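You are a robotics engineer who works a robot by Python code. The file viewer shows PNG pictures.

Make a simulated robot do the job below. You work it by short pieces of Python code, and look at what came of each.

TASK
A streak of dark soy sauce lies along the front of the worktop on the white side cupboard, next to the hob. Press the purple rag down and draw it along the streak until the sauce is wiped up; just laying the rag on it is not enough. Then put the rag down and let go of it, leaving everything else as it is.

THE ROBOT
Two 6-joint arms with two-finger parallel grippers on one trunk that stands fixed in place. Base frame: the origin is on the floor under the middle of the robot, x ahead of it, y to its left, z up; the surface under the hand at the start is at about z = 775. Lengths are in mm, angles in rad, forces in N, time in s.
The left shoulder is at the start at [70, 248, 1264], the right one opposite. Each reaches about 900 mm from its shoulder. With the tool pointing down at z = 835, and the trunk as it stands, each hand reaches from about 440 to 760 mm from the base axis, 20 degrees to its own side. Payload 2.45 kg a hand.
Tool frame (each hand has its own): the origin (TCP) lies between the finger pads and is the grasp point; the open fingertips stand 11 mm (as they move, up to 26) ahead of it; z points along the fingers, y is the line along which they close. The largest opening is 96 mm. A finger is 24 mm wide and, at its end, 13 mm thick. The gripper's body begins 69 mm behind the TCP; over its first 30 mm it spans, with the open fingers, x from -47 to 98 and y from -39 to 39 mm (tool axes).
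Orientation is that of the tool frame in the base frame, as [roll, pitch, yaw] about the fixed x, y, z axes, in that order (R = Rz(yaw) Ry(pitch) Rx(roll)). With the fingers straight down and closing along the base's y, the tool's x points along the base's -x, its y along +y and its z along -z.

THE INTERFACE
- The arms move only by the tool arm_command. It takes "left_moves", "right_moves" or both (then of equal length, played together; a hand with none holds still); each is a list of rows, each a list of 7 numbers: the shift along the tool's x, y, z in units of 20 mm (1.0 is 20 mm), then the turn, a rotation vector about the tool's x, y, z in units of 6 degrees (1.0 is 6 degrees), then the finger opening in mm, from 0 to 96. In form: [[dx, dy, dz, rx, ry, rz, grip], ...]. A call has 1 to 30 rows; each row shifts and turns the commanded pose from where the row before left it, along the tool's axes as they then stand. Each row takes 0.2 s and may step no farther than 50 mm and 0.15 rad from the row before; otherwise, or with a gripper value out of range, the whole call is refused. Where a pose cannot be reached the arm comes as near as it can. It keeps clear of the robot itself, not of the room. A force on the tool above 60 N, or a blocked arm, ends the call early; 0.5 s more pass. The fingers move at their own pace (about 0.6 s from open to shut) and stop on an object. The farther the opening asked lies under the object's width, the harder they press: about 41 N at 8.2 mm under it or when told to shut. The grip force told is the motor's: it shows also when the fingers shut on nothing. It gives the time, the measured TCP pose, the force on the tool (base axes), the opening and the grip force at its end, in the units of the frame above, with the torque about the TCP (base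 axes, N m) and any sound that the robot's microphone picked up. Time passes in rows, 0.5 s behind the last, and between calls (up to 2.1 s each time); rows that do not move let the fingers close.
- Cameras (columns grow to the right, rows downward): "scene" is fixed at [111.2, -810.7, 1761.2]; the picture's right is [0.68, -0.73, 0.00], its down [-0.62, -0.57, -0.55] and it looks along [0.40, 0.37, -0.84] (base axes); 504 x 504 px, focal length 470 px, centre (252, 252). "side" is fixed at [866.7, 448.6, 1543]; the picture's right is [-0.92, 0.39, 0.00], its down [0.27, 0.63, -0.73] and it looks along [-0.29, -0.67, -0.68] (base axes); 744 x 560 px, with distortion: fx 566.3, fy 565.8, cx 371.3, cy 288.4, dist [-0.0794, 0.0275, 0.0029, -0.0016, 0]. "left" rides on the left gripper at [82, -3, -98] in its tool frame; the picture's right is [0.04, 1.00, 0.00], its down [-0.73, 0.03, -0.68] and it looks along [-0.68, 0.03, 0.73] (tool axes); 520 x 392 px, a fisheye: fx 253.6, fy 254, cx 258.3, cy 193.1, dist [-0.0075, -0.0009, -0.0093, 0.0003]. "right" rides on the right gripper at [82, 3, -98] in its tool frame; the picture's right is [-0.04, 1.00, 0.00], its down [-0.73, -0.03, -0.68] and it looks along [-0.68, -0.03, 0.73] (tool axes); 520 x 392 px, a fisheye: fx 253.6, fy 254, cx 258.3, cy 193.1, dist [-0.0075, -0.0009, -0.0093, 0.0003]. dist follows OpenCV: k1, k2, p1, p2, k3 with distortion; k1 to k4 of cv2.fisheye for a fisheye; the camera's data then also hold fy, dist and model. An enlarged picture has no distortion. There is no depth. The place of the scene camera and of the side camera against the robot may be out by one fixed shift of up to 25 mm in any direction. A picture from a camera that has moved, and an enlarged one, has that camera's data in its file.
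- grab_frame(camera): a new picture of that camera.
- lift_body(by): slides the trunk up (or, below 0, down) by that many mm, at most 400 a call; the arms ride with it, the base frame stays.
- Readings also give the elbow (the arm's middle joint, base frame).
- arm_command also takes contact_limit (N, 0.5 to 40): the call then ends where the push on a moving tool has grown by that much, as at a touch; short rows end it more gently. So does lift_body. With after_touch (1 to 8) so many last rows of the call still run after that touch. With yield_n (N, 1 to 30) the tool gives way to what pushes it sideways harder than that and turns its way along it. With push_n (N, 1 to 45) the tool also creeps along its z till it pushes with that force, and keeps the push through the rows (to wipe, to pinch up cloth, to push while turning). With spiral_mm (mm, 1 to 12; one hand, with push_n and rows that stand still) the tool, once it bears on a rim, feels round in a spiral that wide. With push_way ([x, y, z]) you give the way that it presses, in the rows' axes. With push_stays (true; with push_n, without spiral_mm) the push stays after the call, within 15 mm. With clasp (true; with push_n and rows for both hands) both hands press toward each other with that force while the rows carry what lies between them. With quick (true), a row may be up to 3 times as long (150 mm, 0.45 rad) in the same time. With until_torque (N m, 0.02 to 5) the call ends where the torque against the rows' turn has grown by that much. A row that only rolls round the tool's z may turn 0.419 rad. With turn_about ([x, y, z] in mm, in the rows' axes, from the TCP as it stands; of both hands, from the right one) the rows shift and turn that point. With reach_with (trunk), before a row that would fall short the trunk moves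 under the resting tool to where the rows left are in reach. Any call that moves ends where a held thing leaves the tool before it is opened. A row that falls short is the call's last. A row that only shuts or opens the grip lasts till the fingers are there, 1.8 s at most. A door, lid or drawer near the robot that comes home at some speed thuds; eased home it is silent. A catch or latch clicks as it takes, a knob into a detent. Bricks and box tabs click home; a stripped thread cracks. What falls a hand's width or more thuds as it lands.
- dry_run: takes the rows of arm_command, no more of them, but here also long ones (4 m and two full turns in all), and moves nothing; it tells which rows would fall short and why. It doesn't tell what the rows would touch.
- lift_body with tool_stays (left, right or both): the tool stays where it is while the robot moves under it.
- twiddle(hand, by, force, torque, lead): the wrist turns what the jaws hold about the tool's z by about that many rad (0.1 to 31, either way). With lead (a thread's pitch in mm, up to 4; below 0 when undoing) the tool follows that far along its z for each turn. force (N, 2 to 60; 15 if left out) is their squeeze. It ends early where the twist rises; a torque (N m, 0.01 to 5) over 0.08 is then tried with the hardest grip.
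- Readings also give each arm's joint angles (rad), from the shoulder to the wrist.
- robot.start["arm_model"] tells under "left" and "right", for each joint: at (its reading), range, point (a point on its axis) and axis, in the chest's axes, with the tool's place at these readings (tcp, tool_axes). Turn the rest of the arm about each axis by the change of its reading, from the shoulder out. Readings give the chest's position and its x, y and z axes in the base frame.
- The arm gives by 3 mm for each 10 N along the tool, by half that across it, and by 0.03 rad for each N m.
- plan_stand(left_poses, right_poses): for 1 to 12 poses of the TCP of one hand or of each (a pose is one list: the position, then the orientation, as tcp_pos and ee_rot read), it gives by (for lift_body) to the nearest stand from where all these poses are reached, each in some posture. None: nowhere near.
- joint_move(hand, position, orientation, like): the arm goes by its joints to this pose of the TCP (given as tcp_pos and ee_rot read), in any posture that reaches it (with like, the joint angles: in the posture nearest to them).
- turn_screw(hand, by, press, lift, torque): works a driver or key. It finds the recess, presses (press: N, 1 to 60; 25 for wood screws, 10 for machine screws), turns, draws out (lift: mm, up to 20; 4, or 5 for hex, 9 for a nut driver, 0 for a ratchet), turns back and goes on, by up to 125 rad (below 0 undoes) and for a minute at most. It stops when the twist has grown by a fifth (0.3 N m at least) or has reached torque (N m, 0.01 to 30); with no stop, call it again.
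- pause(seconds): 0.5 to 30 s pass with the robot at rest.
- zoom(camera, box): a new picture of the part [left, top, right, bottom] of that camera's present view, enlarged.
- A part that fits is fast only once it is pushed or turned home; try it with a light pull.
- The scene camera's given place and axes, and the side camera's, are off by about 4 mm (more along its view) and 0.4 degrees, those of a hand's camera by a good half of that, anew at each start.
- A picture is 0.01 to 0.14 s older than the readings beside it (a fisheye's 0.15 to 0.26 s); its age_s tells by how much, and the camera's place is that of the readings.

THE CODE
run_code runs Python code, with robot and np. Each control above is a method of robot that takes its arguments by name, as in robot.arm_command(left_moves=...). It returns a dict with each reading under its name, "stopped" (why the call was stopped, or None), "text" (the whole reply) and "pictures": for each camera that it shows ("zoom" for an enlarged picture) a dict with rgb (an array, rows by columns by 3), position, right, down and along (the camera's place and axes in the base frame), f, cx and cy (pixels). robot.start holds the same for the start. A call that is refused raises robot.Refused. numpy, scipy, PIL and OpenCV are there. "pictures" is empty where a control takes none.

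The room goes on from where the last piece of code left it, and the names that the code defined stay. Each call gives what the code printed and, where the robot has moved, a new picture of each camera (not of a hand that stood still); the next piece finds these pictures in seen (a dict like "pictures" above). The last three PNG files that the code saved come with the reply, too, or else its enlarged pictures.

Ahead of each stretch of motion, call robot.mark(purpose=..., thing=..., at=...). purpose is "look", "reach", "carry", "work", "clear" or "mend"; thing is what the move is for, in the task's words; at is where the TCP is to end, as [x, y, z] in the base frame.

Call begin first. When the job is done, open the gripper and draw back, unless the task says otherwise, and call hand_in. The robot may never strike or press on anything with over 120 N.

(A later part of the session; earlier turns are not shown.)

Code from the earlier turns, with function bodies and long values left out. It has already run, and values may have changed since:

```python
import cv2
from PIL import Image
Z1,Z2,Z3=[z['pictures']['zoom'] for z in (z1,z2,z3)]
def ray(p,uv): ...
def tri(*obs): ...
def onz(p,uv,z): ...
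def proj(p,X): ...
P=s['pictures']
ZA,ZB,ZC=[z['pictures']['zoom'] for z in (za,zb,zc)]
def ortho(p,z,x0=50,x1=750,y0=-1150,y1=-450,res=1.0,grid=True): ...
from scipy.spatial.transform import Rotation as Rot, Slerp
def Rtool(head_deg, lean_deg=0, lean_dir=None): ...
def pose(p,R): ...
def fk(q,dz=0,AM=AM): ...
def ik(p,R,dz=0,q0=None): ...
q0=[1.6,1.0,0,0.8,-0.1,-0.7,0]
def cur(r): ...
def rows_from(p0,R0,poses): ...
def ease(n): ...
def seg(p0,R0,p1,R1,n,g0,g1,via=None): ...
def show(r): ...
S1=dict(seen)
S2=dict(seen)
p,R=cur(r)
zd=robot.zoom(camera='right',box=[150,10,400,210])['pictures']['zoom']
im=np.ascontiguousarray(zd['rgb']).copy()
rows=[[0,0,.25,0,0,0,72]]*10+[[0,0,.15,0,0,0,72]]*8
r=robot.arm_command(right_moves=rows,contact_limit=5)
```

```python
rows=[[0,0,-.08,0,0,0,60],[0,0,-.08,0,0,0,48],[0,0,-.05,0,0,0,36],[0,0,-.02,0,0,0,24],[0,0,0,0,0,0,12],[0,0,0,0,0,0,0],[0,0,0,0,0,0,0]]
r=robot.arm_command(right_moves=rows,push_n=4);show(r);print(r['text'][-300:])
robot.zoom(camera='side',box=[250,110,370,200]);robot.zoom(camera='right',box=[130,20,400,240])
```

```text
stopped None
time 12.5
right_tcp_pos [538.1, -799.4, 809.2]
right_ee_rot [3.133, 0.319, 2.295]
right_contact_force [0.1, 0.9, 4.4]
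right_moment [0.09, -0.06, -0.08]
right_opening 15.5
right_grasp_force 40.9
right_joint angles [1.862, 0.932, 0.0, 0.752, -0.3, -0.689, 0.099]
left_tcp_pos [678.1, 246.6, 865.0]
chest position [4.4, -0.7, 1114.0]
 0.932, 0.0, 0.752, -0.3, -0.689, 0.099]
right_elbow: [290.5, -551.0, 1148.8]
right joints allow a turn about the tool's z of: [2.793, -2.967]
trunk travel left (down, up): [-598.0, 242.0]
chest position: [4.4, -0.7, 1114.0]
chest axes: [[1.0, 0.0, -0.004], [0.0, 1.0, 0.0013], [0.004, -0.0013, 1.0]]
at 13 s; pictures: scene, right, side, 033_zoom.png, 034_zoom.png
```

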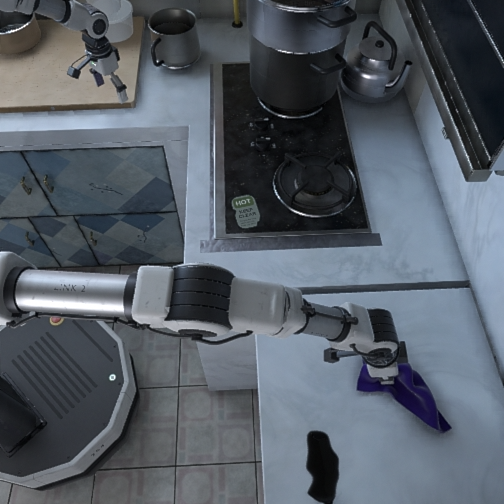

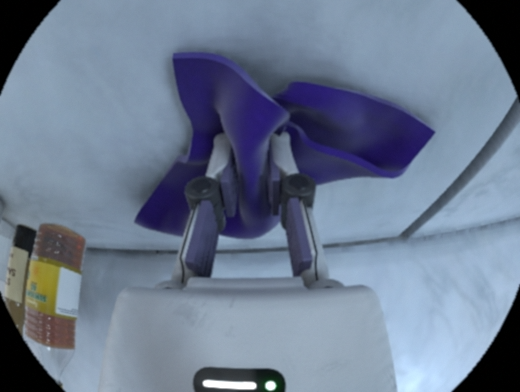

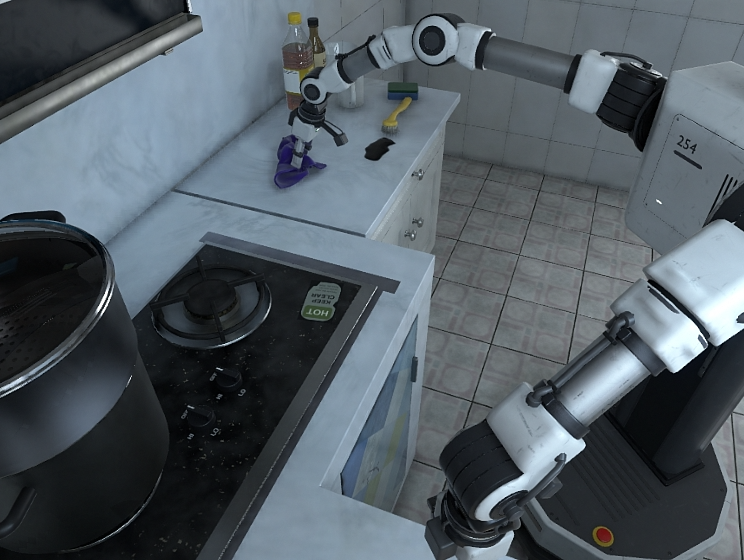

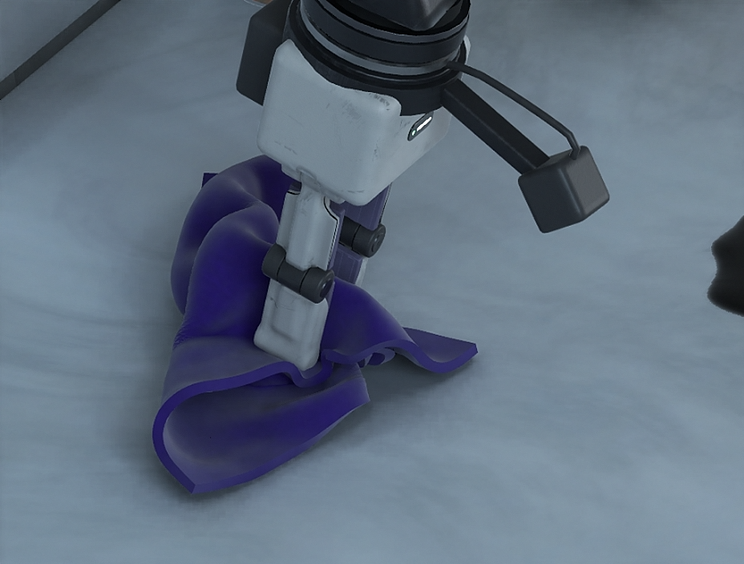

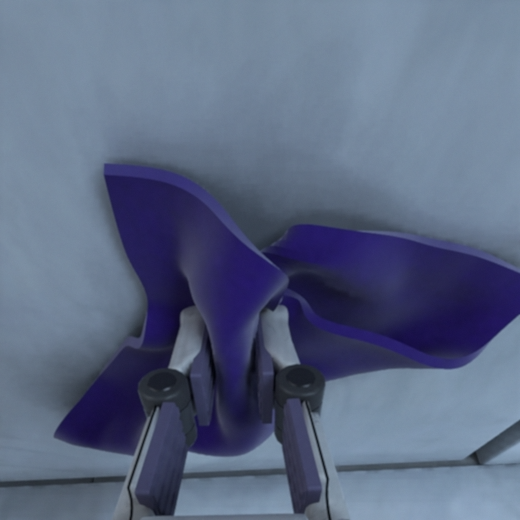

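```python
robot.mark(purpose='carry',thing='purple rag',at=[378,-738,810])
r=robot.lift_body(by=110);show(r)
robot.zoom(camera='side',box=[240,80,400,200])
```

```text
stopped None
time 14.4
right_tcp_pos [538.5, -799.0, 916.0]
right_ee_rot [-3.141, 0.32, 2.304]
right_contact_force [-0.4, 0.1, -0.3]
right_moment [0.04, -0.06, -0.11]
right_opening 15.3
right_grasp_force 40.7
right_joint angles [1.861, 0.93, 0.0, 0.756, -0.311, -0.688, 0.101]
left_tcp_pos [680.4, 247.2, 974.9]
chest position [7.2, -2.0, 1222.0]
at 15 s; pictures: scene, right, left, side, 037_zoom.png
```

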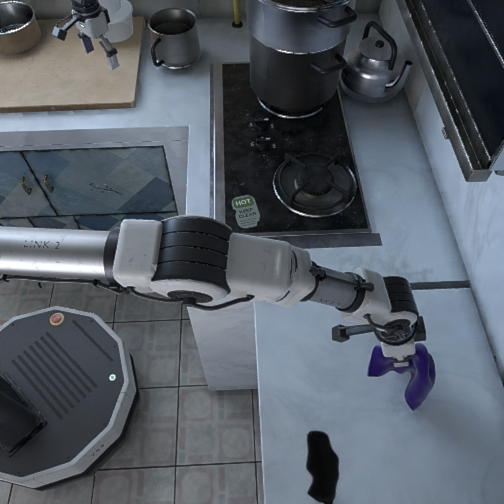

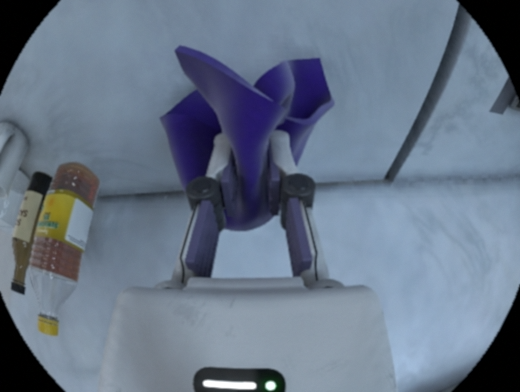

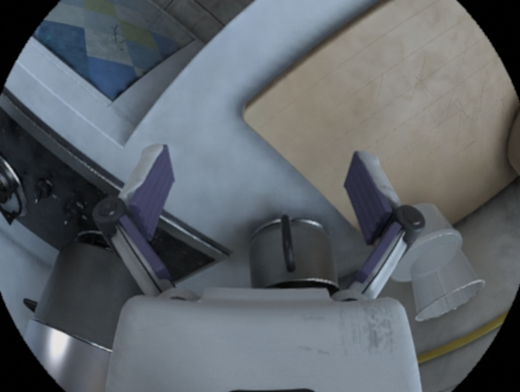

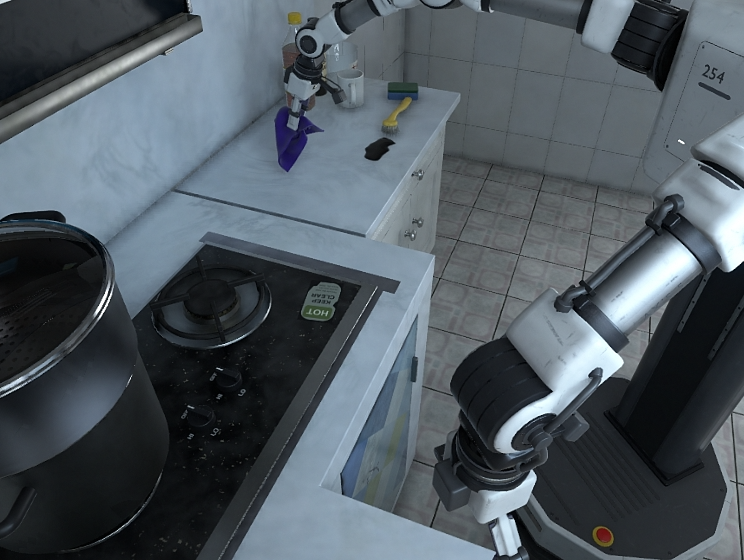

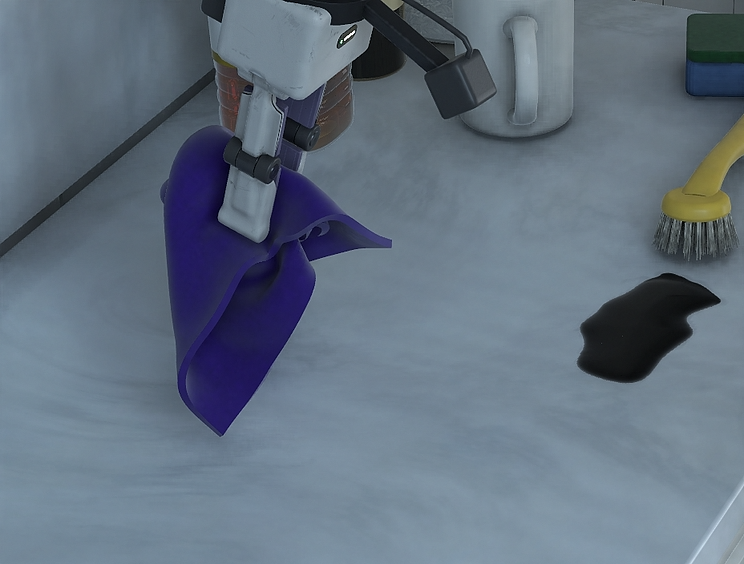

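```python
o=ortho(P['scene'],780,240,400,-880,-720,grid=False)
oz=ortho(Z3,780,240,400,-880,-720,grid=False)
from scipy import ndimage as ndi
def blob(o):
    m=(o.max(2)<60)&(o.max(2)>1);m=ndi.binary_opening(m,iterations=2);l,n=ndi.label(m);m=l==l[85,70]
    rr,cc=np.nonzero(m);return np.stack([240+cc,-720-rr],1).astype(float)
U=np.array([-np.cos(np.radians(42)),-np.sin(np.radians(42)),0]);N=np.array([-U[1],U[0],0]);C=np.array([310,-806,0.])
for o_ in (o,oz):
    b=blob(o_);uu=(b-C[:2])@U[:2];nn=(b-C[:2])@N[:2]
    print(b.mean(0),uu.min(),uu.max(),[(k,int(nn[abs(uu-k)<5].min()),int(nn[abs(uu-k)<5].max())) for k in range(-50,60,20)])
print(U,N)
Rw=Rtool(-48,0)
W=lambda u,n,z:C+u*U+n*N+[0,0,z]
p,R=cur(r)
ps=seg(p,R,W(-88,0,824),Rw,11,0,0,via=[475,-675,905])
rows=rows_from(p,R,ps)
d=robot.dry_run(right_moves=rows_from(p,R,ps+[(W(-80,0,805),Rw,0),(W(0,0,805),Rw,0),(W(65,15,805),Rw,0),(W(65,-15,805),Rw,0)]))
print(d['text'])
if 'every row is in reach' in d['text']:
    r=robot.arm_command(right_moves=rows);show(r)
    robot.zoom(camera='side',box=[290,90,450,210])
```

```text
[ 310.4995005  -808.71744922] -62.28814743903218 66.0068742007112 [(-50, -23, 18), (-30, -22, 25), (-10, -25, 34), (10, -25, 32), (30, -18, 28), (50, -25, 23)]
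[ 316.19806508 -809.92524186] -64.51758191546436 61.02690307972503 [(-50, -17, 23), (-30, -16, 31), (-10, -20, 37), (10, -18, 36), (30, -16, 31), (50, -19, 26)]
[-0.74314483 -0.66913061  0.        ] [ 0.66913061 -0.74314483  0.        ]
every row is in reach
stopped None
time 18.5
right_tcp_pos [373.6, -743.6, 826.4]
right_ee_rot [-3.137, -0.001, 2.299]
right_contact_force [0.7, -0.1, -1.2]
right_moment [0.01, -0.05, -0.1]
right_opening 15.3
right_grasp_force 40.6
right_joint angles [2.058, 1.225, 0.0, 1.175, -0.738, -0.716, 0.258]
left_tcp_pos [678.7, 247.8, 974.2]
chest position [4.7, -2.4, 1222.9]
at 18 s; pictures: scene, right, side, 041_zoom.png
```

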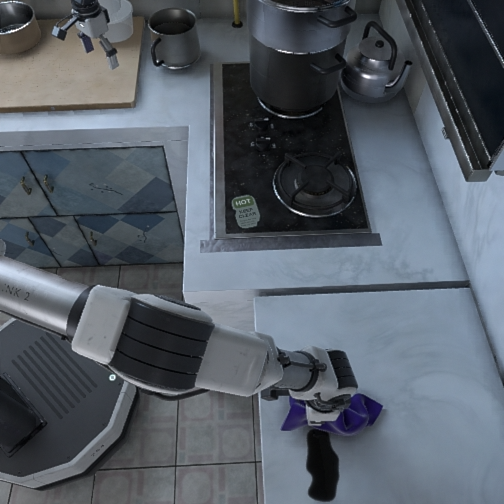

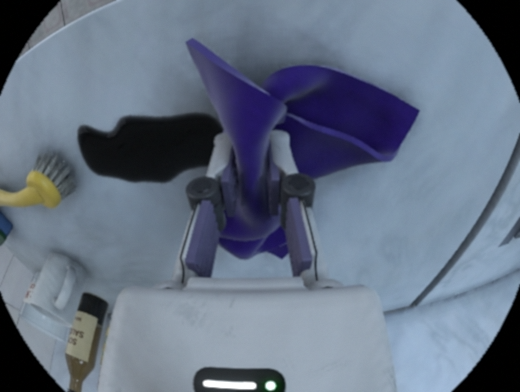

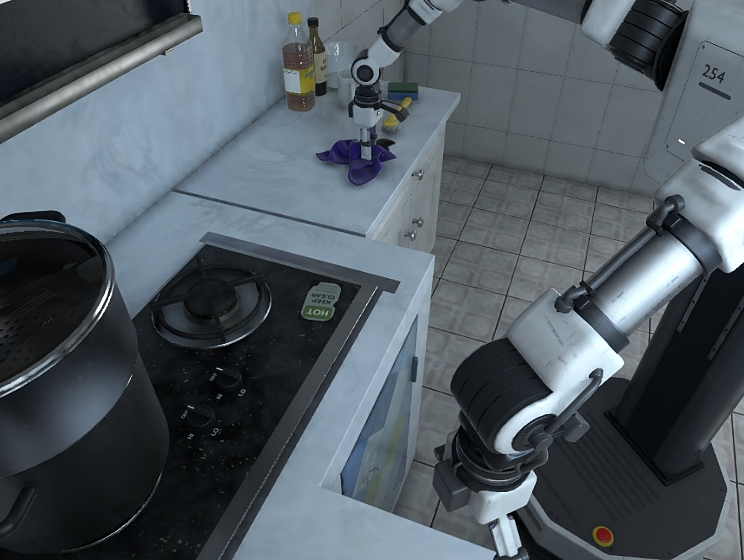

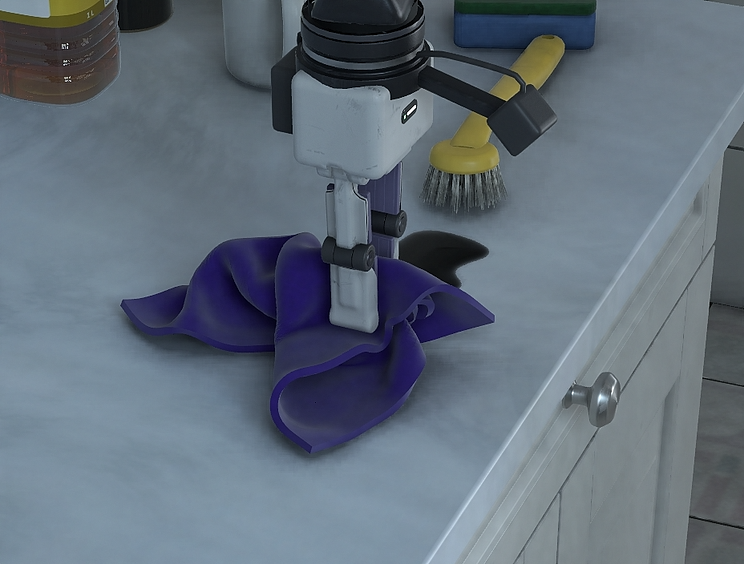

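```python
S3=dict(seen)
def un(X): X=np.array(X)-C; return round(float(X@U),1),round(float(X@N),1),round(float(X[2]),1)
for z in (775,780):
    print(z,[un(onz(S3['right'],uv,z)) for uv in ((80,126),(83,155),(95,172),(160,181),(130,116),(75,185),(68,165),(55,153))])
print(tri((S3['right'],(80,126)),(Z1,(66,478))),tri((S3['right'],(80,126)),(Z2,(539,317))),tri((S3['right'],(80,126)),(Z3,(197,194))))
print(un(cur(r)[0]))
Image.fromarray(ortho(S3['right'],778,150,500,-980,-630,res=.5)).save('o_r.png')
```

```text
775 [(49.3, -24.2, 775.0), (59.6, 2.5, 775.0), (55.0, 21.1, 775.0), (-6.6, 35.0, 775.0), (0.4, -24.6, 775.0), (89.2, 34.2, 775.0), (84.1, 10.6, 775.0), (93.8, -4.0, 775.0)]
780 [(44.6, -26.3, 780.0), (54.5, -0.5, 780.0), (50.0, 17.6, 780.0), (-9.4, 30.9, 780.0), (-2.7, -26.6, 780.0), (83.0, 30.2, 780.0), (78.2, 7.4, 780.0), (87.6, -6.7, 780.0)]
(array([ 257.3, -819.3,  776.4]), [0.6, 0.6]) (array([ 264.6, -799.7,  796.5]), [2.1, 2.1]) (array([ 264.7, -808.2,  791.2]), [2.1, 2.1])
(-89.0, -3.8, 826.4)
at 18 s; pictures: o_r.png
```

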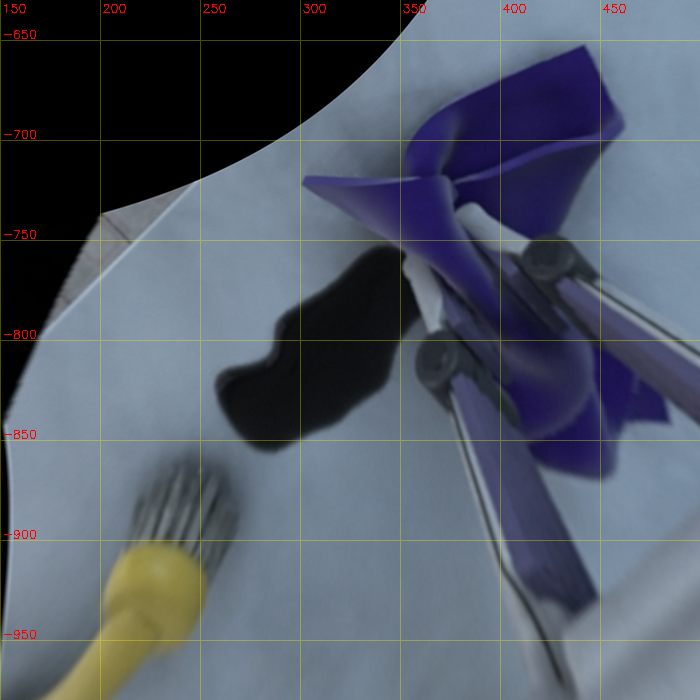

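```python
robot.mark(purpose='work',thing='streak of soy sauce',at=W(50,2,806).tolist())
rows=[[-.03,-.02,.15,0,0,0,0]]*9
r=robot.arm_command(right_moves=rows,contact_limit=4);show(r);print(un(cur(r)[0]))
p,R=cur(r)
if r['stopped']:
    z=p[2]
    ps=seg(p,R,W(49,1,z),R,20,0,0,via=W(-15,9,z))
    r=robot.arm_command(right_moves=rows_from(p,R,ps),push_n=10);show(r);print(un(cur(r)[0]))
    robot.zoom(camera='side',box=[300,90,460,210])
```

```text
stopped stopped in row 7 (right hand): the force on the tool changed by as much as was asked; the commanded pose now lies on the row's line, as far along as the tool got
time 20.3
right_tcp_pos [374.5, -747.4, 814.6]
right_ee_rot [-3.136, -0.002, 2.302]
right_contact_force [-0.2, 0.3, 3.2]
right_moment [-0.03, -0.02, -0.07]
right_opening 15.3
right_grasp_force 40.4
right_joint angles [1.963, 1.183, 0.0, 1.129, -0.6, -0.684, 0.169]
left_tcp_pos [678.9, 247.9, 974.0]
chest position [4.8, -2.0, 1222.9]
(-87.1, -0.4, 814.6)
stopped None
time 24.7
right_tcp_pos [276.0, -838.7, 811.3]
right_ee_rot [3.138, 0.004, 2.302]
right_contact_force [3.9, 2.9, 10.2]
right_moment [-0.01, -0.25, -0.1]
right_opening 15.3
right_grasp_force 41.0
right_joint angles [1.737, 1.299, 0.0, 0.808, -0.208, -0.815, -0.311]
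left_tcp_pos [679.8, 248.0, 973.8]
chest position [3.7, -0.8, 1222.8]
(47.1, 1.6, 811.3)
at 25 s; pictures: scene, right, side, 045_zoom.png
```

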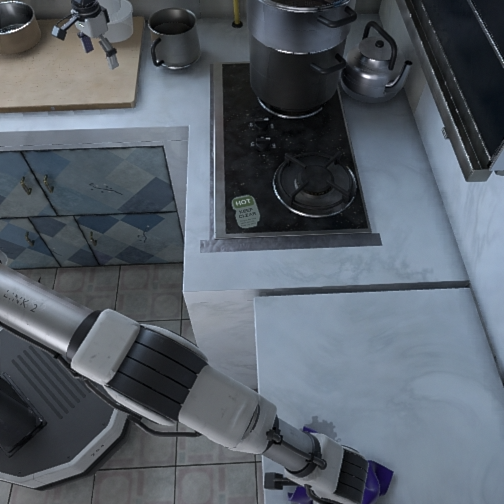

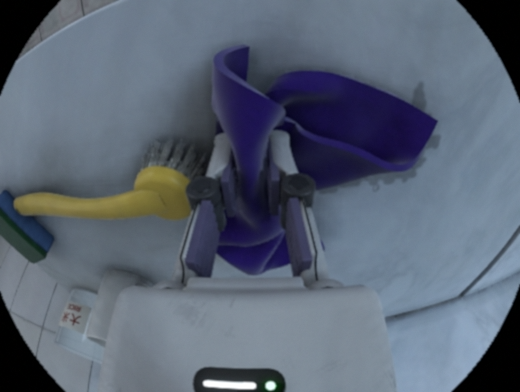

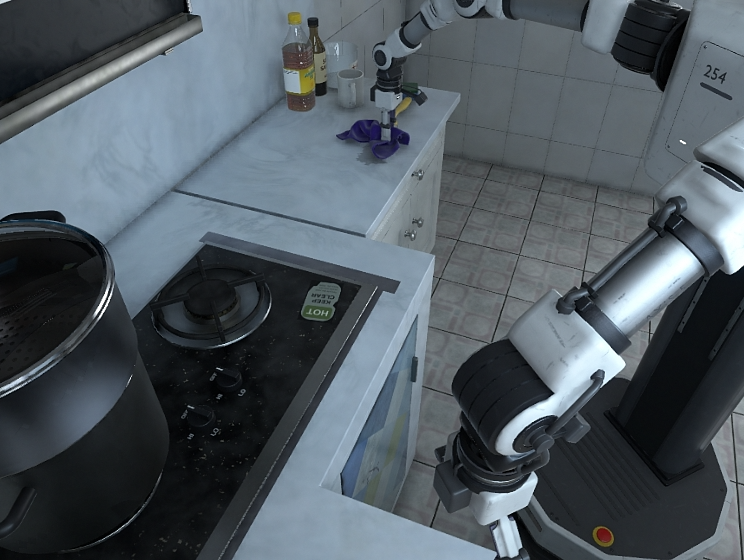

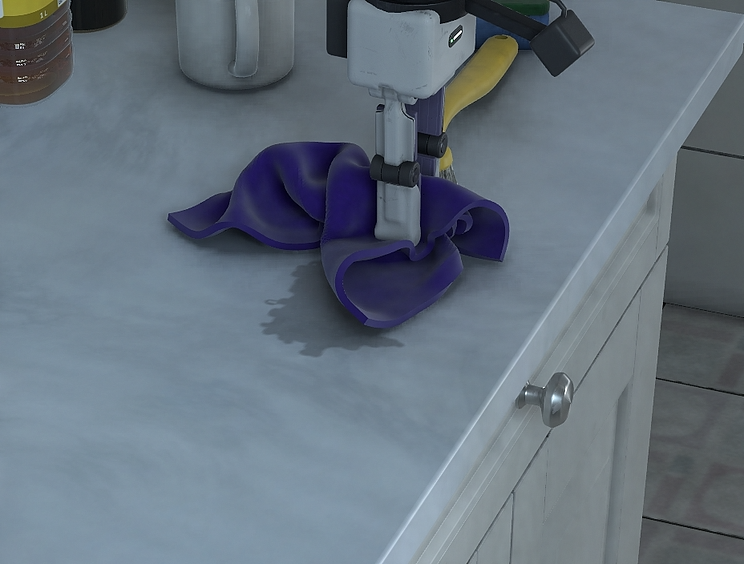

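```python
S4=dict(seen)
def ortho_un(p,z=779,u0=-170,u1=130,n0=-110,n1=110,res=.4):
    us=np.arange(u1,u0,-res);ns=np.arange(n0,n1,res)
    A,B=np.meshgrid(us,ns)
    X=C+A.reshape(-1,1)*U+B.reshape(-1,1)*N+[0,0,z]
    uv=proj(p,X).reshape(A.shape+(2,)).astype(np.float32)
    im=cv2.remap(np.ascontiguousarray(p['rgb']).astype(np.uint8),uv[...,0],uv[...,1],cv2.INTER_CUBIC)
    im=np.clip(im*1.4,0,255).astype(np.uint8)
    for u in range(-160,u1,20):
        c=int((u1-u)/res);cv2.putText(im,str(u),(c-10,12),0,.35,(255,0,0))
        for n in range(-100,n1,20): cv2.circle(im,(c,int((n-n0)/res)),1,(255,255,0),-1)
    for n in range(-100,n1,20): cv2.putText(im,str(n),(2,int((n-n0)/res)+4),0,.35,(255,0,0))
    return im
a=robot.zoom(camera='scene',box=[270,390,384,504])['pictures']['zoom']
b=robot.zoom(camera='side',box=[330,120,430,195])['pictures']['zoom']
Image.fromarray(ortho_un(a)).save('a.png');Image.fromarray(ortho_un(b,787)).save('b.png');Image.fromarray(ortho_un(S4['right'])).save('c.png')
```

```text
at 25 s; pictures: a.png, b.png, c.png
```

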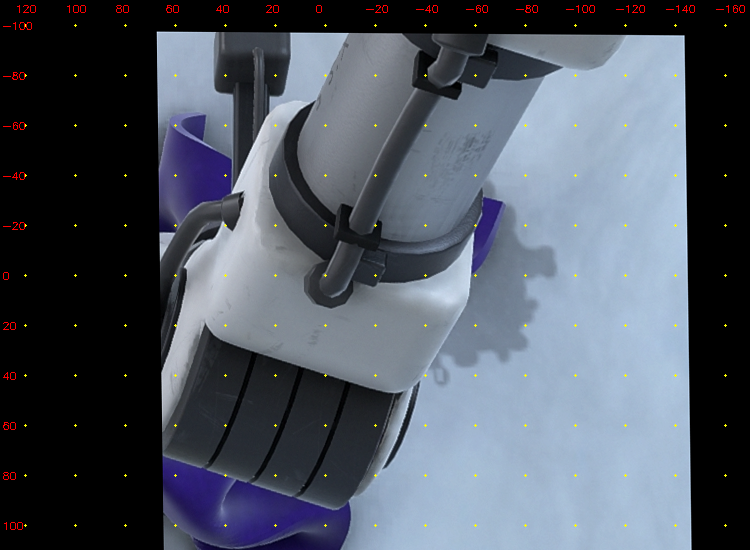

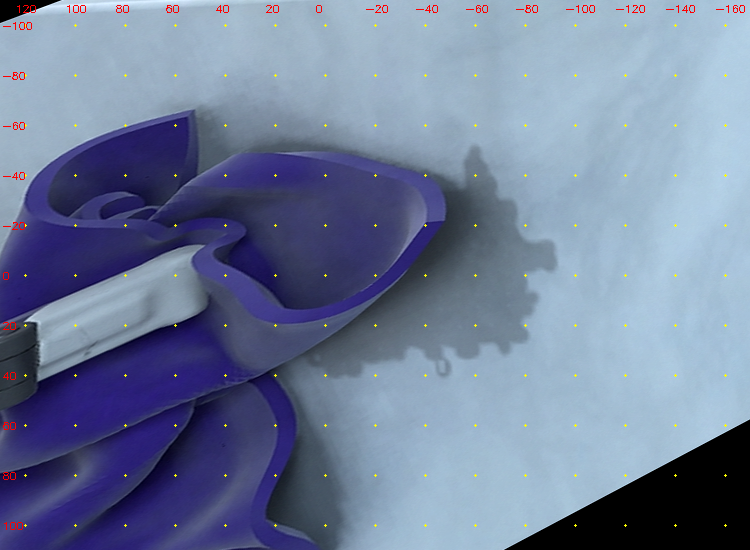

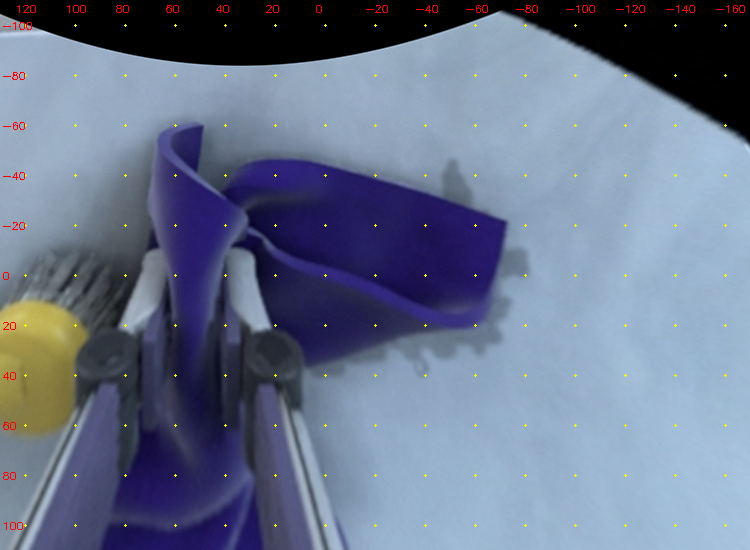

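```python
p,R=cur(r);z=p[2]
robot.mark(purpose='work',thing='streak of soy sauce',at=W(-120,-12,811).tolist())
ps=[(W(49.5,-3,z),Rw,0),(W(49.5,-9,z),Rw,0),(W(46,-13,z),Rw,0)]+seg(W(46,-13,z),Rw,W(-122,-13,z),Rw,22,0,0)
r=robot.arm_command(right_moves=rows_from(p,Rw,ps),push_n=10);show(r);print(un(cur(r)[0]))
def look():
    global a,b,c
    a=robot.zoom(camera='scene',box=[260,370,394,504])['pictures']['zoom']
    b=robot.zoom(camera='side',box=[320,115,440,205])['pictures']['zoom']
    c=robot.grab_frame(camera='right')['pictures']['right']
    Image.fromarray(ortho_un(a)).save('a.png');Image.fromarray(b['rgb']).save('b.png');Image.fromarray(ortho_un(c)).save('c.png')
look()
```

```text
stopped None
time 30.1
right_tcp_pos [388.4, -717.5, 810.9]
right_ee_rot [-3.137, -0.001, 2.299]
right_contact_force [-2.8, -3.0, 9.7]
right_moment [-0.03, 0.01, -0.08]
right_opening 15.3
right_grasp_force 41.6
right_joint angles [1.972, 1.145, 0.0, 1.216, -0.654, -0.63, 0.283]
left_tcp_pos [679.4, 247.5, 974.2]
chest position [3.2, -0.5, 1222.5]
(-117.5, -13.3, 810.9)
at 30 s; pictures: scene, right, side, a.png, b.png, c.png
```

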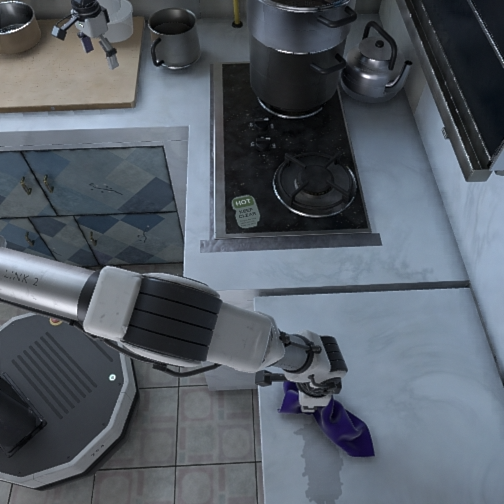

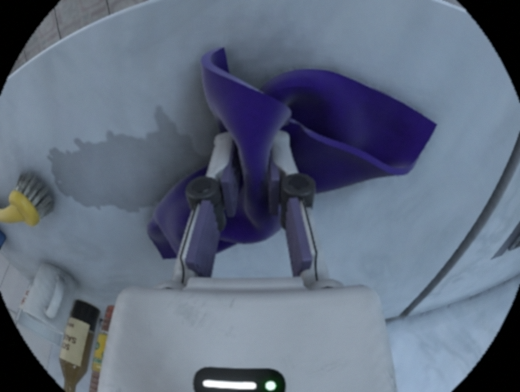

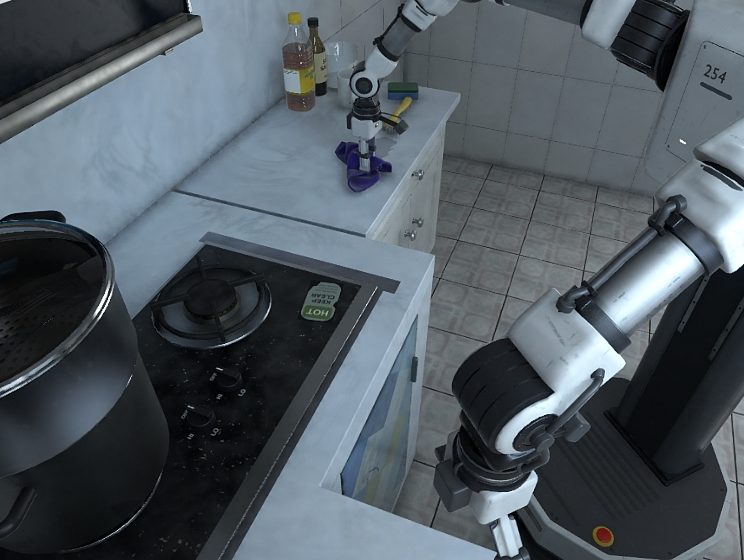

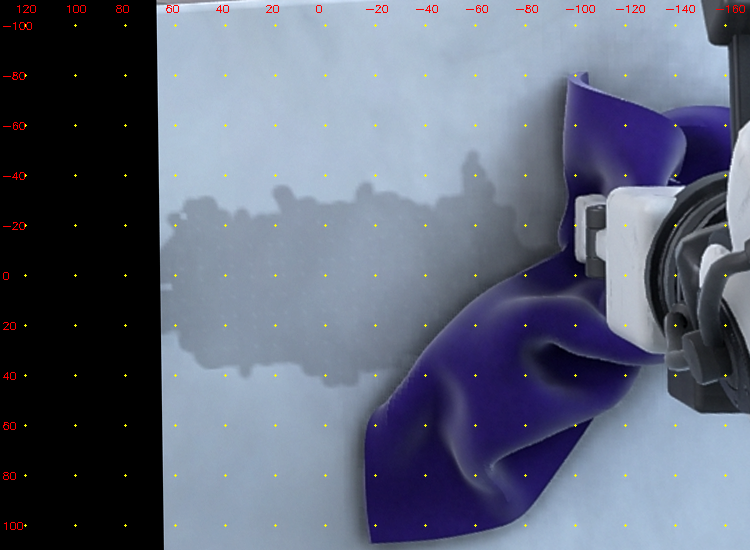

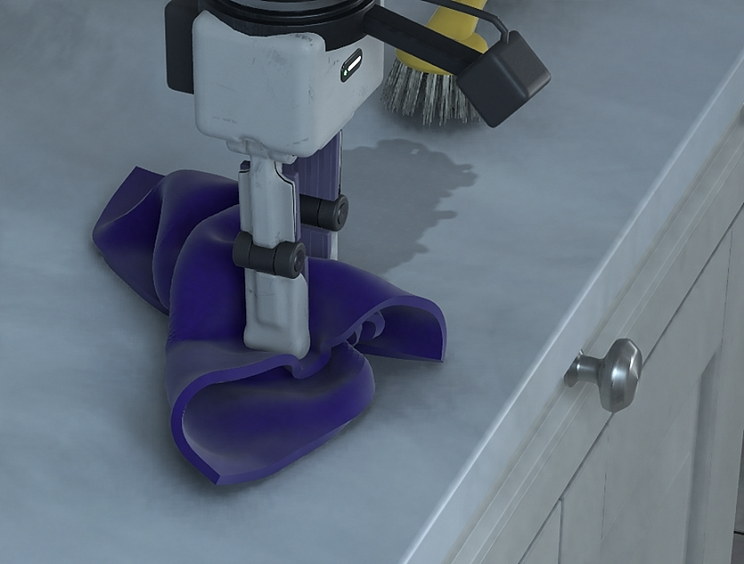

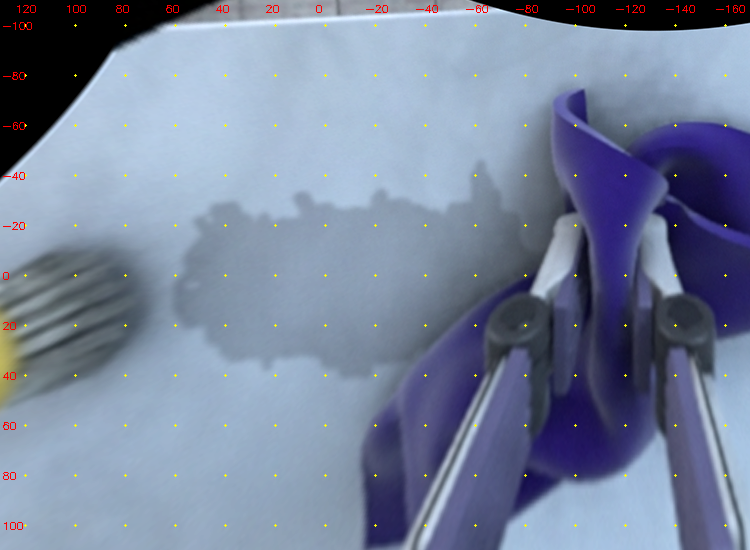

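```python
S5=dict(seen)
def avgzoom(cam,box,n=6):
    ps=[robot.zoom(camera=cam,box=box)['pictures']['zoom'] for _ in range(n)]
    q=dict(ps[0]);q['rgb']=np.mean([x['rgb'].astype(float) for x in ps],0);return q
def samp(p,u,n,z=779,rad=3):
    pts=[W(u+du,n+dn,z) for du in np.linspace(-rad,rad,7) for dn in np.linspace(-rad,rad,7)]
    uv=proj(p,pts).round().astype(int);return p['rgb'][uv[:,1],uv[:,0]].astype(float).mean(0).round(1)
q=avgzoom('scene',[280,420,364,504],3)
for u in (45,25,0,-25):
    print(u,[ (n,samp(q,u,n).tolist()) for n in (-45,-20,0,20,50)])
im=np.clip((q['rgb']-80)*3,0,255).astype(np.uint8)
q2=avgzoom('right',[30,90,220,230],3)
Image.fromarray(im).resize((1008,1008)).save('a.png')
Image.fromarray(np.clip((q2['rgb']-70)*2.5,0,255).astype(np.uint8)).save('b.png')
```

```text
45 [(-45, [126.5, 140.1, 153.8]), (-20, [98.8, 109.2, 121.3]), (0, [95.5, 105.8, 117.7]), (20, [95.3, 105.2, 117.9]), (50, [110.9, 123.9, 138.3])]
25 [(-45, [124.5, 137.0, 152.4]), (-20, [98.7, 108.1, 121.1]), (0, [99.1, 108.5, 121.3]), (20, [96.7, 106.8, 120.0]), (50, [111.6, 124.7, 139.6])]
0 [(-45, [124.4, 136.4, 152.2]), (-20, [99.2, 109.1, 122.1]), (0, [100.4, 110.9, 124.6]), (20, [95.5, 105.6, 119.1]), (50, [104.3, 115.8, 130.5])]
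-25 [(-45, [123.8, 136.2, 150.8]), (-20, [102.8, 113.2, 126.4]), (0, [98.5, 107.5, 121.6]), (20, [86.1, 93.0, 105.0]), (50, [50.7, 49.9, 76.6])]
at 30 s; pictures: a.png, b.png
```

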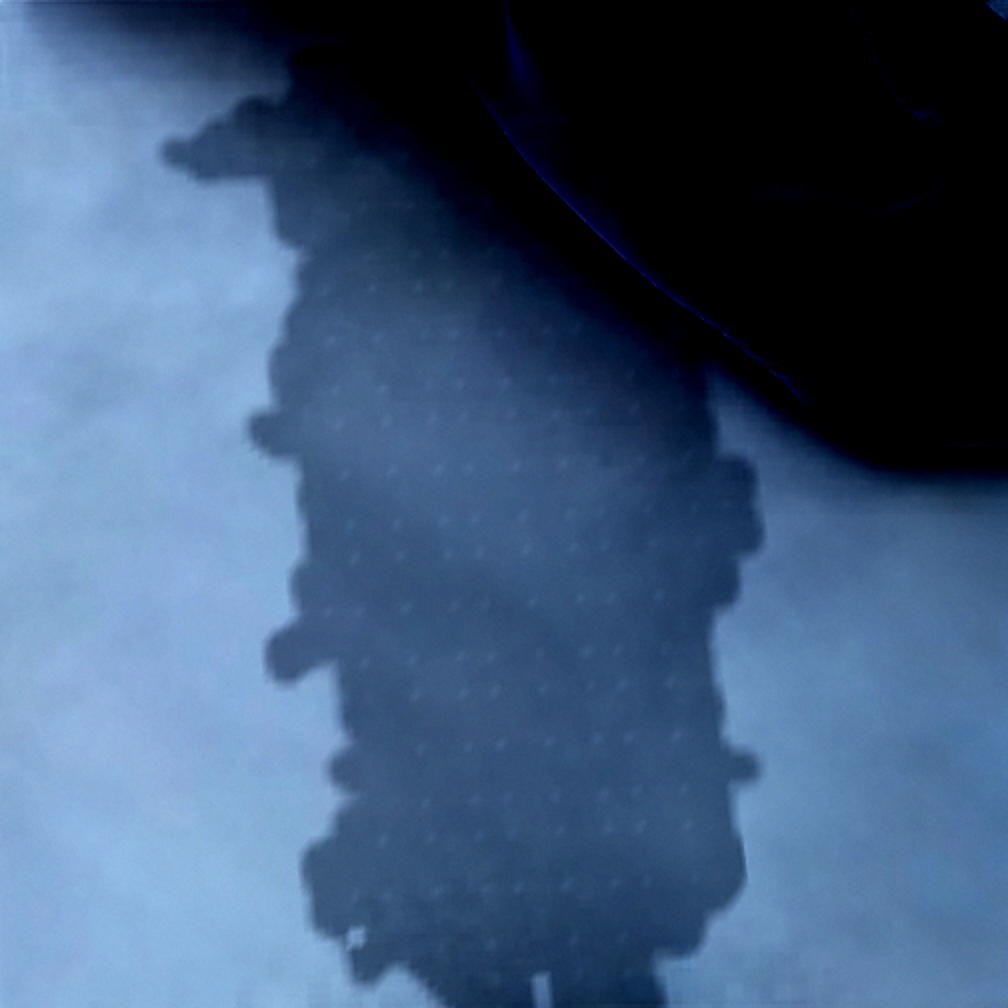

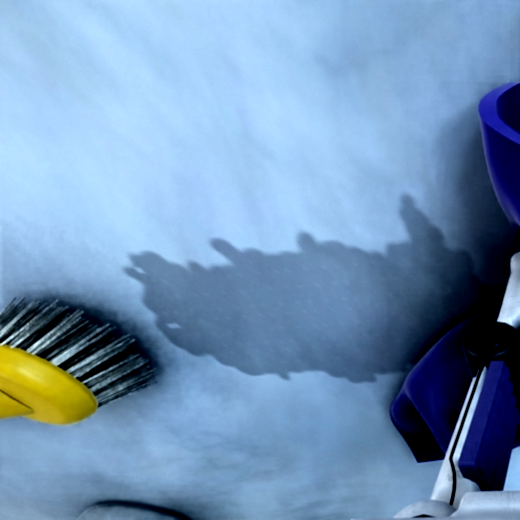

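```python
def crop(S): return S['scene']['rgb'][395:504,280:370].astype(float)
base=(crop(P)+crop(S1)+crop(S2))/3
ims=[]
for S in (S4,S5):
    ra=crop(S).mean(2)/base.mean(2)
    ims.append(np.clip((ra-.55)/.55*255,0,255))
Image.fromarray(np.hstack(ims).astype(np.uint8)).resize((180*6,109*6),Image.NEAREST).save('a.png')
np.set_printoptions(linewidth=220)
for S in (S4,S5):
    ra=crop(S).mean(2)/base.mean(2)
    for row in (24,28,31): print(row,ra[row,20:58].round(2))
    print()
```

```text
24 [0.92 0.93 0.94 0.94 0.94 0.94 0.94 0.95 0.95 0.94 0.95 0.94 0.78 0.72 0.73 0.72 0.72 0.82 0.93 0.94 0.94 0.94 0.91 0.88 0.93 0.96 0.95 0.96 0.96 0.97 0.96 0.96 0.96 0.96 0.97 0.96 0.97 0.97]
28 [0.91 0.91 0.91 0.92 0.9  0.89 0.87 0.87 0.87 0.84 0.79 0.72 0.66 0.67 0.67 0.69 0.68 0.69 0.7  0.71 0.7  0.71 0.72 0.71 0.71 0.71 0.71 0.73 0.78 0.76 0.72 0.72 0.79 0.96 0.97 0.97 0.97 0.95]
31 [0.88 0.89 0.92 0.71 0.52 0.59 0.69 0.66 0.65 0.65 0.63 0.63 0.64 0.63 0.65 0.66 0.66 0.67 0.69 0.68 0.69 0.7  0.72 0.7  0.71 0.71 0.7  0.72 0.72 0.72 0.72 0.73 0.74 0.74 0.75 0.88 0.96 0.96]

24 [0.55 0.54 0.53 0.51 0.48 0.47 0.47 0.45 0.45 0.44 0.42 0.41 0.36 0.33 0.34 0.3  0.16 0.15 0.19 0.22 0.28 0.41 0.46 0.32 0.24 0.23 0.23 0.19 0.17 0.21 0.26 0.2  0.16 0.14 0.15 0.21 0.26 0.29]
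28 [0.65 0.64 0.62 0.6  0.57 0.55 0.54 0.54 0.57 0.55 0.51 0.44 0.43 0.43 0.4  0.42 0.42 0.39 0.28 0.3  0.33 0.43 0.62 0.49 0.38 0.31 0.27 0.25 0.25 0.23 0.19 0.18 0.2  0.2  0.19 0.2  0.2  0.23]
31 [0.72 0.73 0.72 0.69 0.61 0.58 0.56 0.56 0.55 0.55 0.53 0.52 0.51 0.48 0.48 0.48 0.46 0.47 0.48 0.46 0.41 0.42 0.48 0.56 0.49 0.42 0.38 0.34 0.32 0.29 0.27 0.28 0.28 0.27 0.26 0.25 0.24 0.23]
at 30 s; pictures: a.png
```

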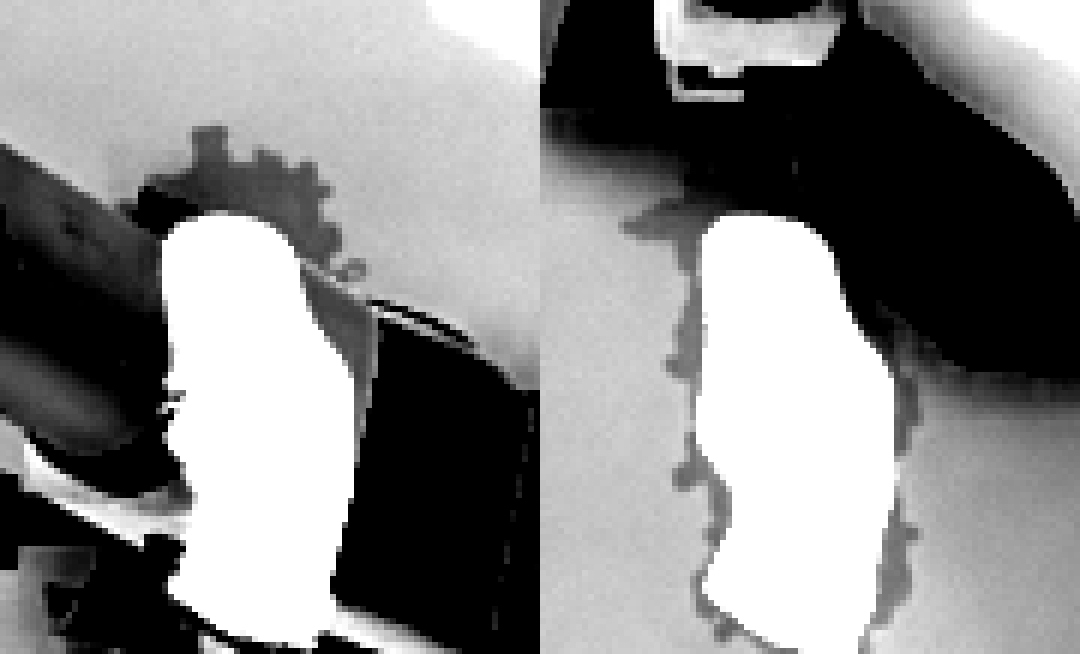

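```python
def prof(p,u,ns,z=779):
    uv=proj(p,[W(u,n,z) for n in ns]);g=p['rgb'].astype(float).mean(2)
    return ndi.map_coordinates(ndi.gaussian_filter(g,1),[uv[:,1],uv[:,0]],order=1)
ns=np.arange(-58,55,.5)
for u in (-59,-50,-30,-16,0,17,40,50):
    g=prof(q,u,ns);ra=g[14:]/g[:-14];m=ns[7:-7]
    i=np.argmin(np.where(m<-15,ra,9));j=np.argmax(np.where(m>15,ra,0))
    print(u,m[i],ra[i].round(3),'|',m[j],(1/ra[j]).round(3))
```

```text
-59 -48.5 0.805 | 51.0 0.945
-50 -30.5 0.797 | 16.0 0.79
-30 -32.5 0.821 | 40.5 0.961
-16 -37.5 0.805 | 37.5 0.83
0 -30.5 0.797 | 42.5 0.84
17 -37.0 0.795 | 33.5 0.81
40 -24.5 0.809 | 34.5 0.827
50 -32.5 0.792 | 34.5 0.809
at 30 s; pictures: none, as the robot has not moved
```

```python
def contrast(q):
    return [round(float(samp(q,u,-18,rad=5).mean()/samp(q,u,-48,rad=5).mean()),4) for u in (45,25,0,-25)]
print(contrast(q))
r2=robot.pause(seconds=2);show(r2)
qq=avgzoom('scene',[280,420,364,504],3)
print(contrast(qq))
Image.fromarray(np.hstack([q['rgb'],qq['rgb']]).astype(np.uint8)).save('a.png')
```

```text
[0.7782, 0.7935, 0.7981, 0.8277]
stopped None
time 32.1
right_tcp_pos [388.4, -717.5, 810.9]
right_ee_rot [-3.139, -0.001, 2.299]
right_contact_force [-3.9, -0.6, 9.8]
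right_moment [-0.06, -0.03, -0.11]
right_opening 15.3
right_grasp_force 41.0
right_joint angles [1.972, 1.145, 0.0, 1.216, -0.653, -0.63, 0.281]
left_tcp_pos [680.1, 248.3, 974.8]
chest position [3.1, -0.6, 1222.5]
[0.7996, 0.8141, 0.8183, 0.849]
at 32 s; pictures: scene, side, a.png
```

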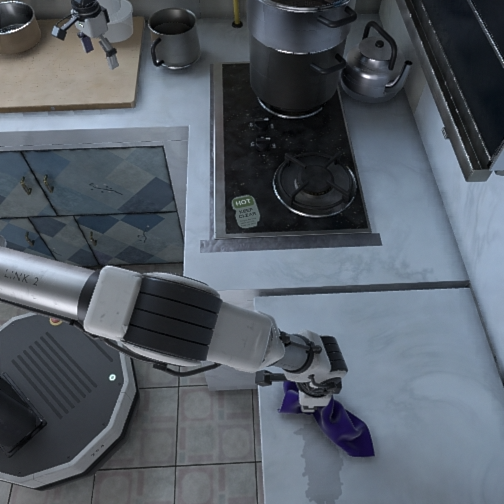

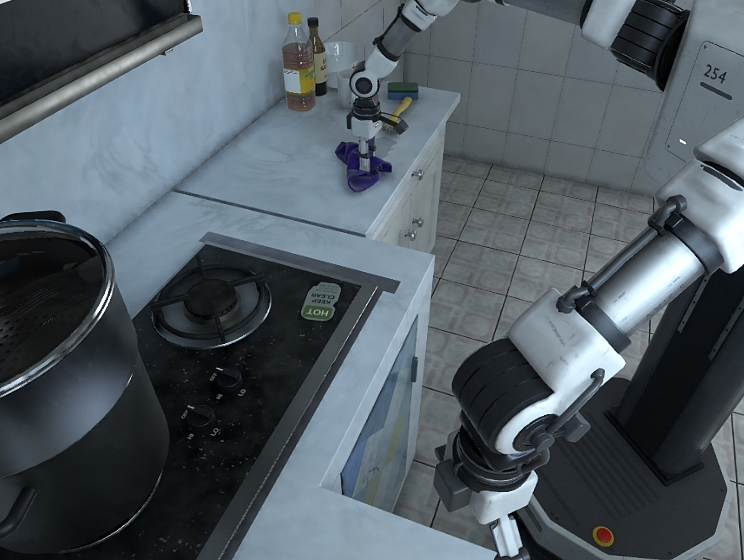

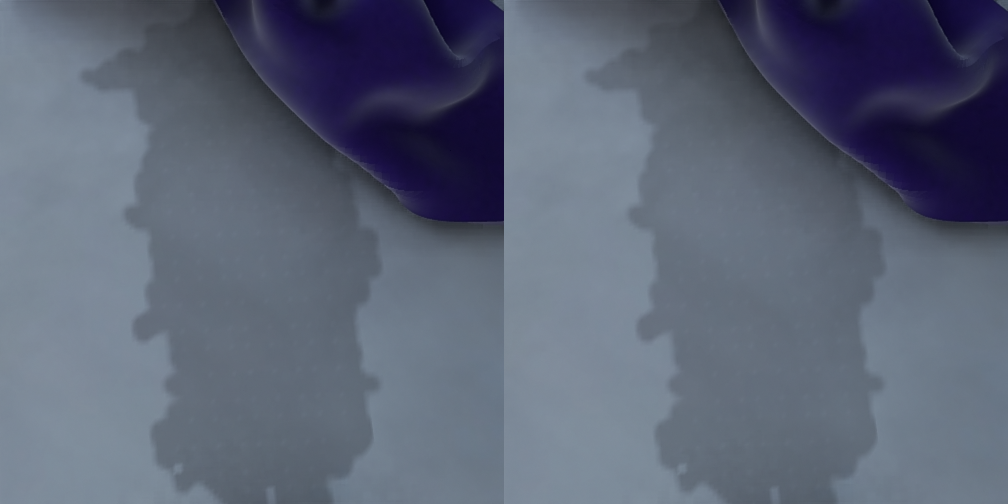

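```python
p,R=cur(r2)
for D,lean in (([520,-780,816],20),([510,-768,816],20),([495,-755,816],18)):
    Rd=Rtool(-48,lean);D=np.array(D,float)
    c1=p+[0,0,75];c2=D+[-15,5,65]
    sl=Slerp([0,1],Rot.concatenate([R,Rd]))
    ps=[((1-t)**3*p+3*t*(1-t)**2*c1+3*t*t*(1-t)*c2+t**3*D,sl(min(1,3*t*t-2*t**3)),0) for t in ease(12)]
    rows=rows_from(p-[0,0,3],R,ps)
    d=robot.dry_run(right_moves=rows);qk=ik(D,Rd,-42,q0);print(D,d['text'],qk)
    if 'every row is in reach' in d['text'] and qk[0][3]>.5: break
else: raise SystemExit
robot.mark(purpose='carry',thing='purple rag',at=D.tolist())
r=robot.arm_command(right_moves=rows);show(r)
look()
```

```text
[ 520. -780.  816.] every row is in reach (array([ 1.59966409,  0.87982899,  0.        ,  0.76556655, -0.01472862, -0.4747964 , -0.03352663]), np.float64(4.5502216355762006e-12))
stopped None
time 35.0
right_tcp_pos [520.3, -776.9, 815.1]
right_ee_rot [3.138, 0.346, 2.307]
right_contact_force [-1.3, -0.8, 2.3]
right_moment [0.03, 0.03, -0.08]
right_opening 14.8
right_grasp_force 40.8
right_joint angles [1.637, 0.892, 0.0, 0.812, -0.056, -0.454, -0.019]
left_tcp_pos [680.2, 248.1, 974.8]
chest position [3.9, -2.1, 1222.8]
at 35 s; pictures: scene, right, side, a.png, b.png, c.png
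```

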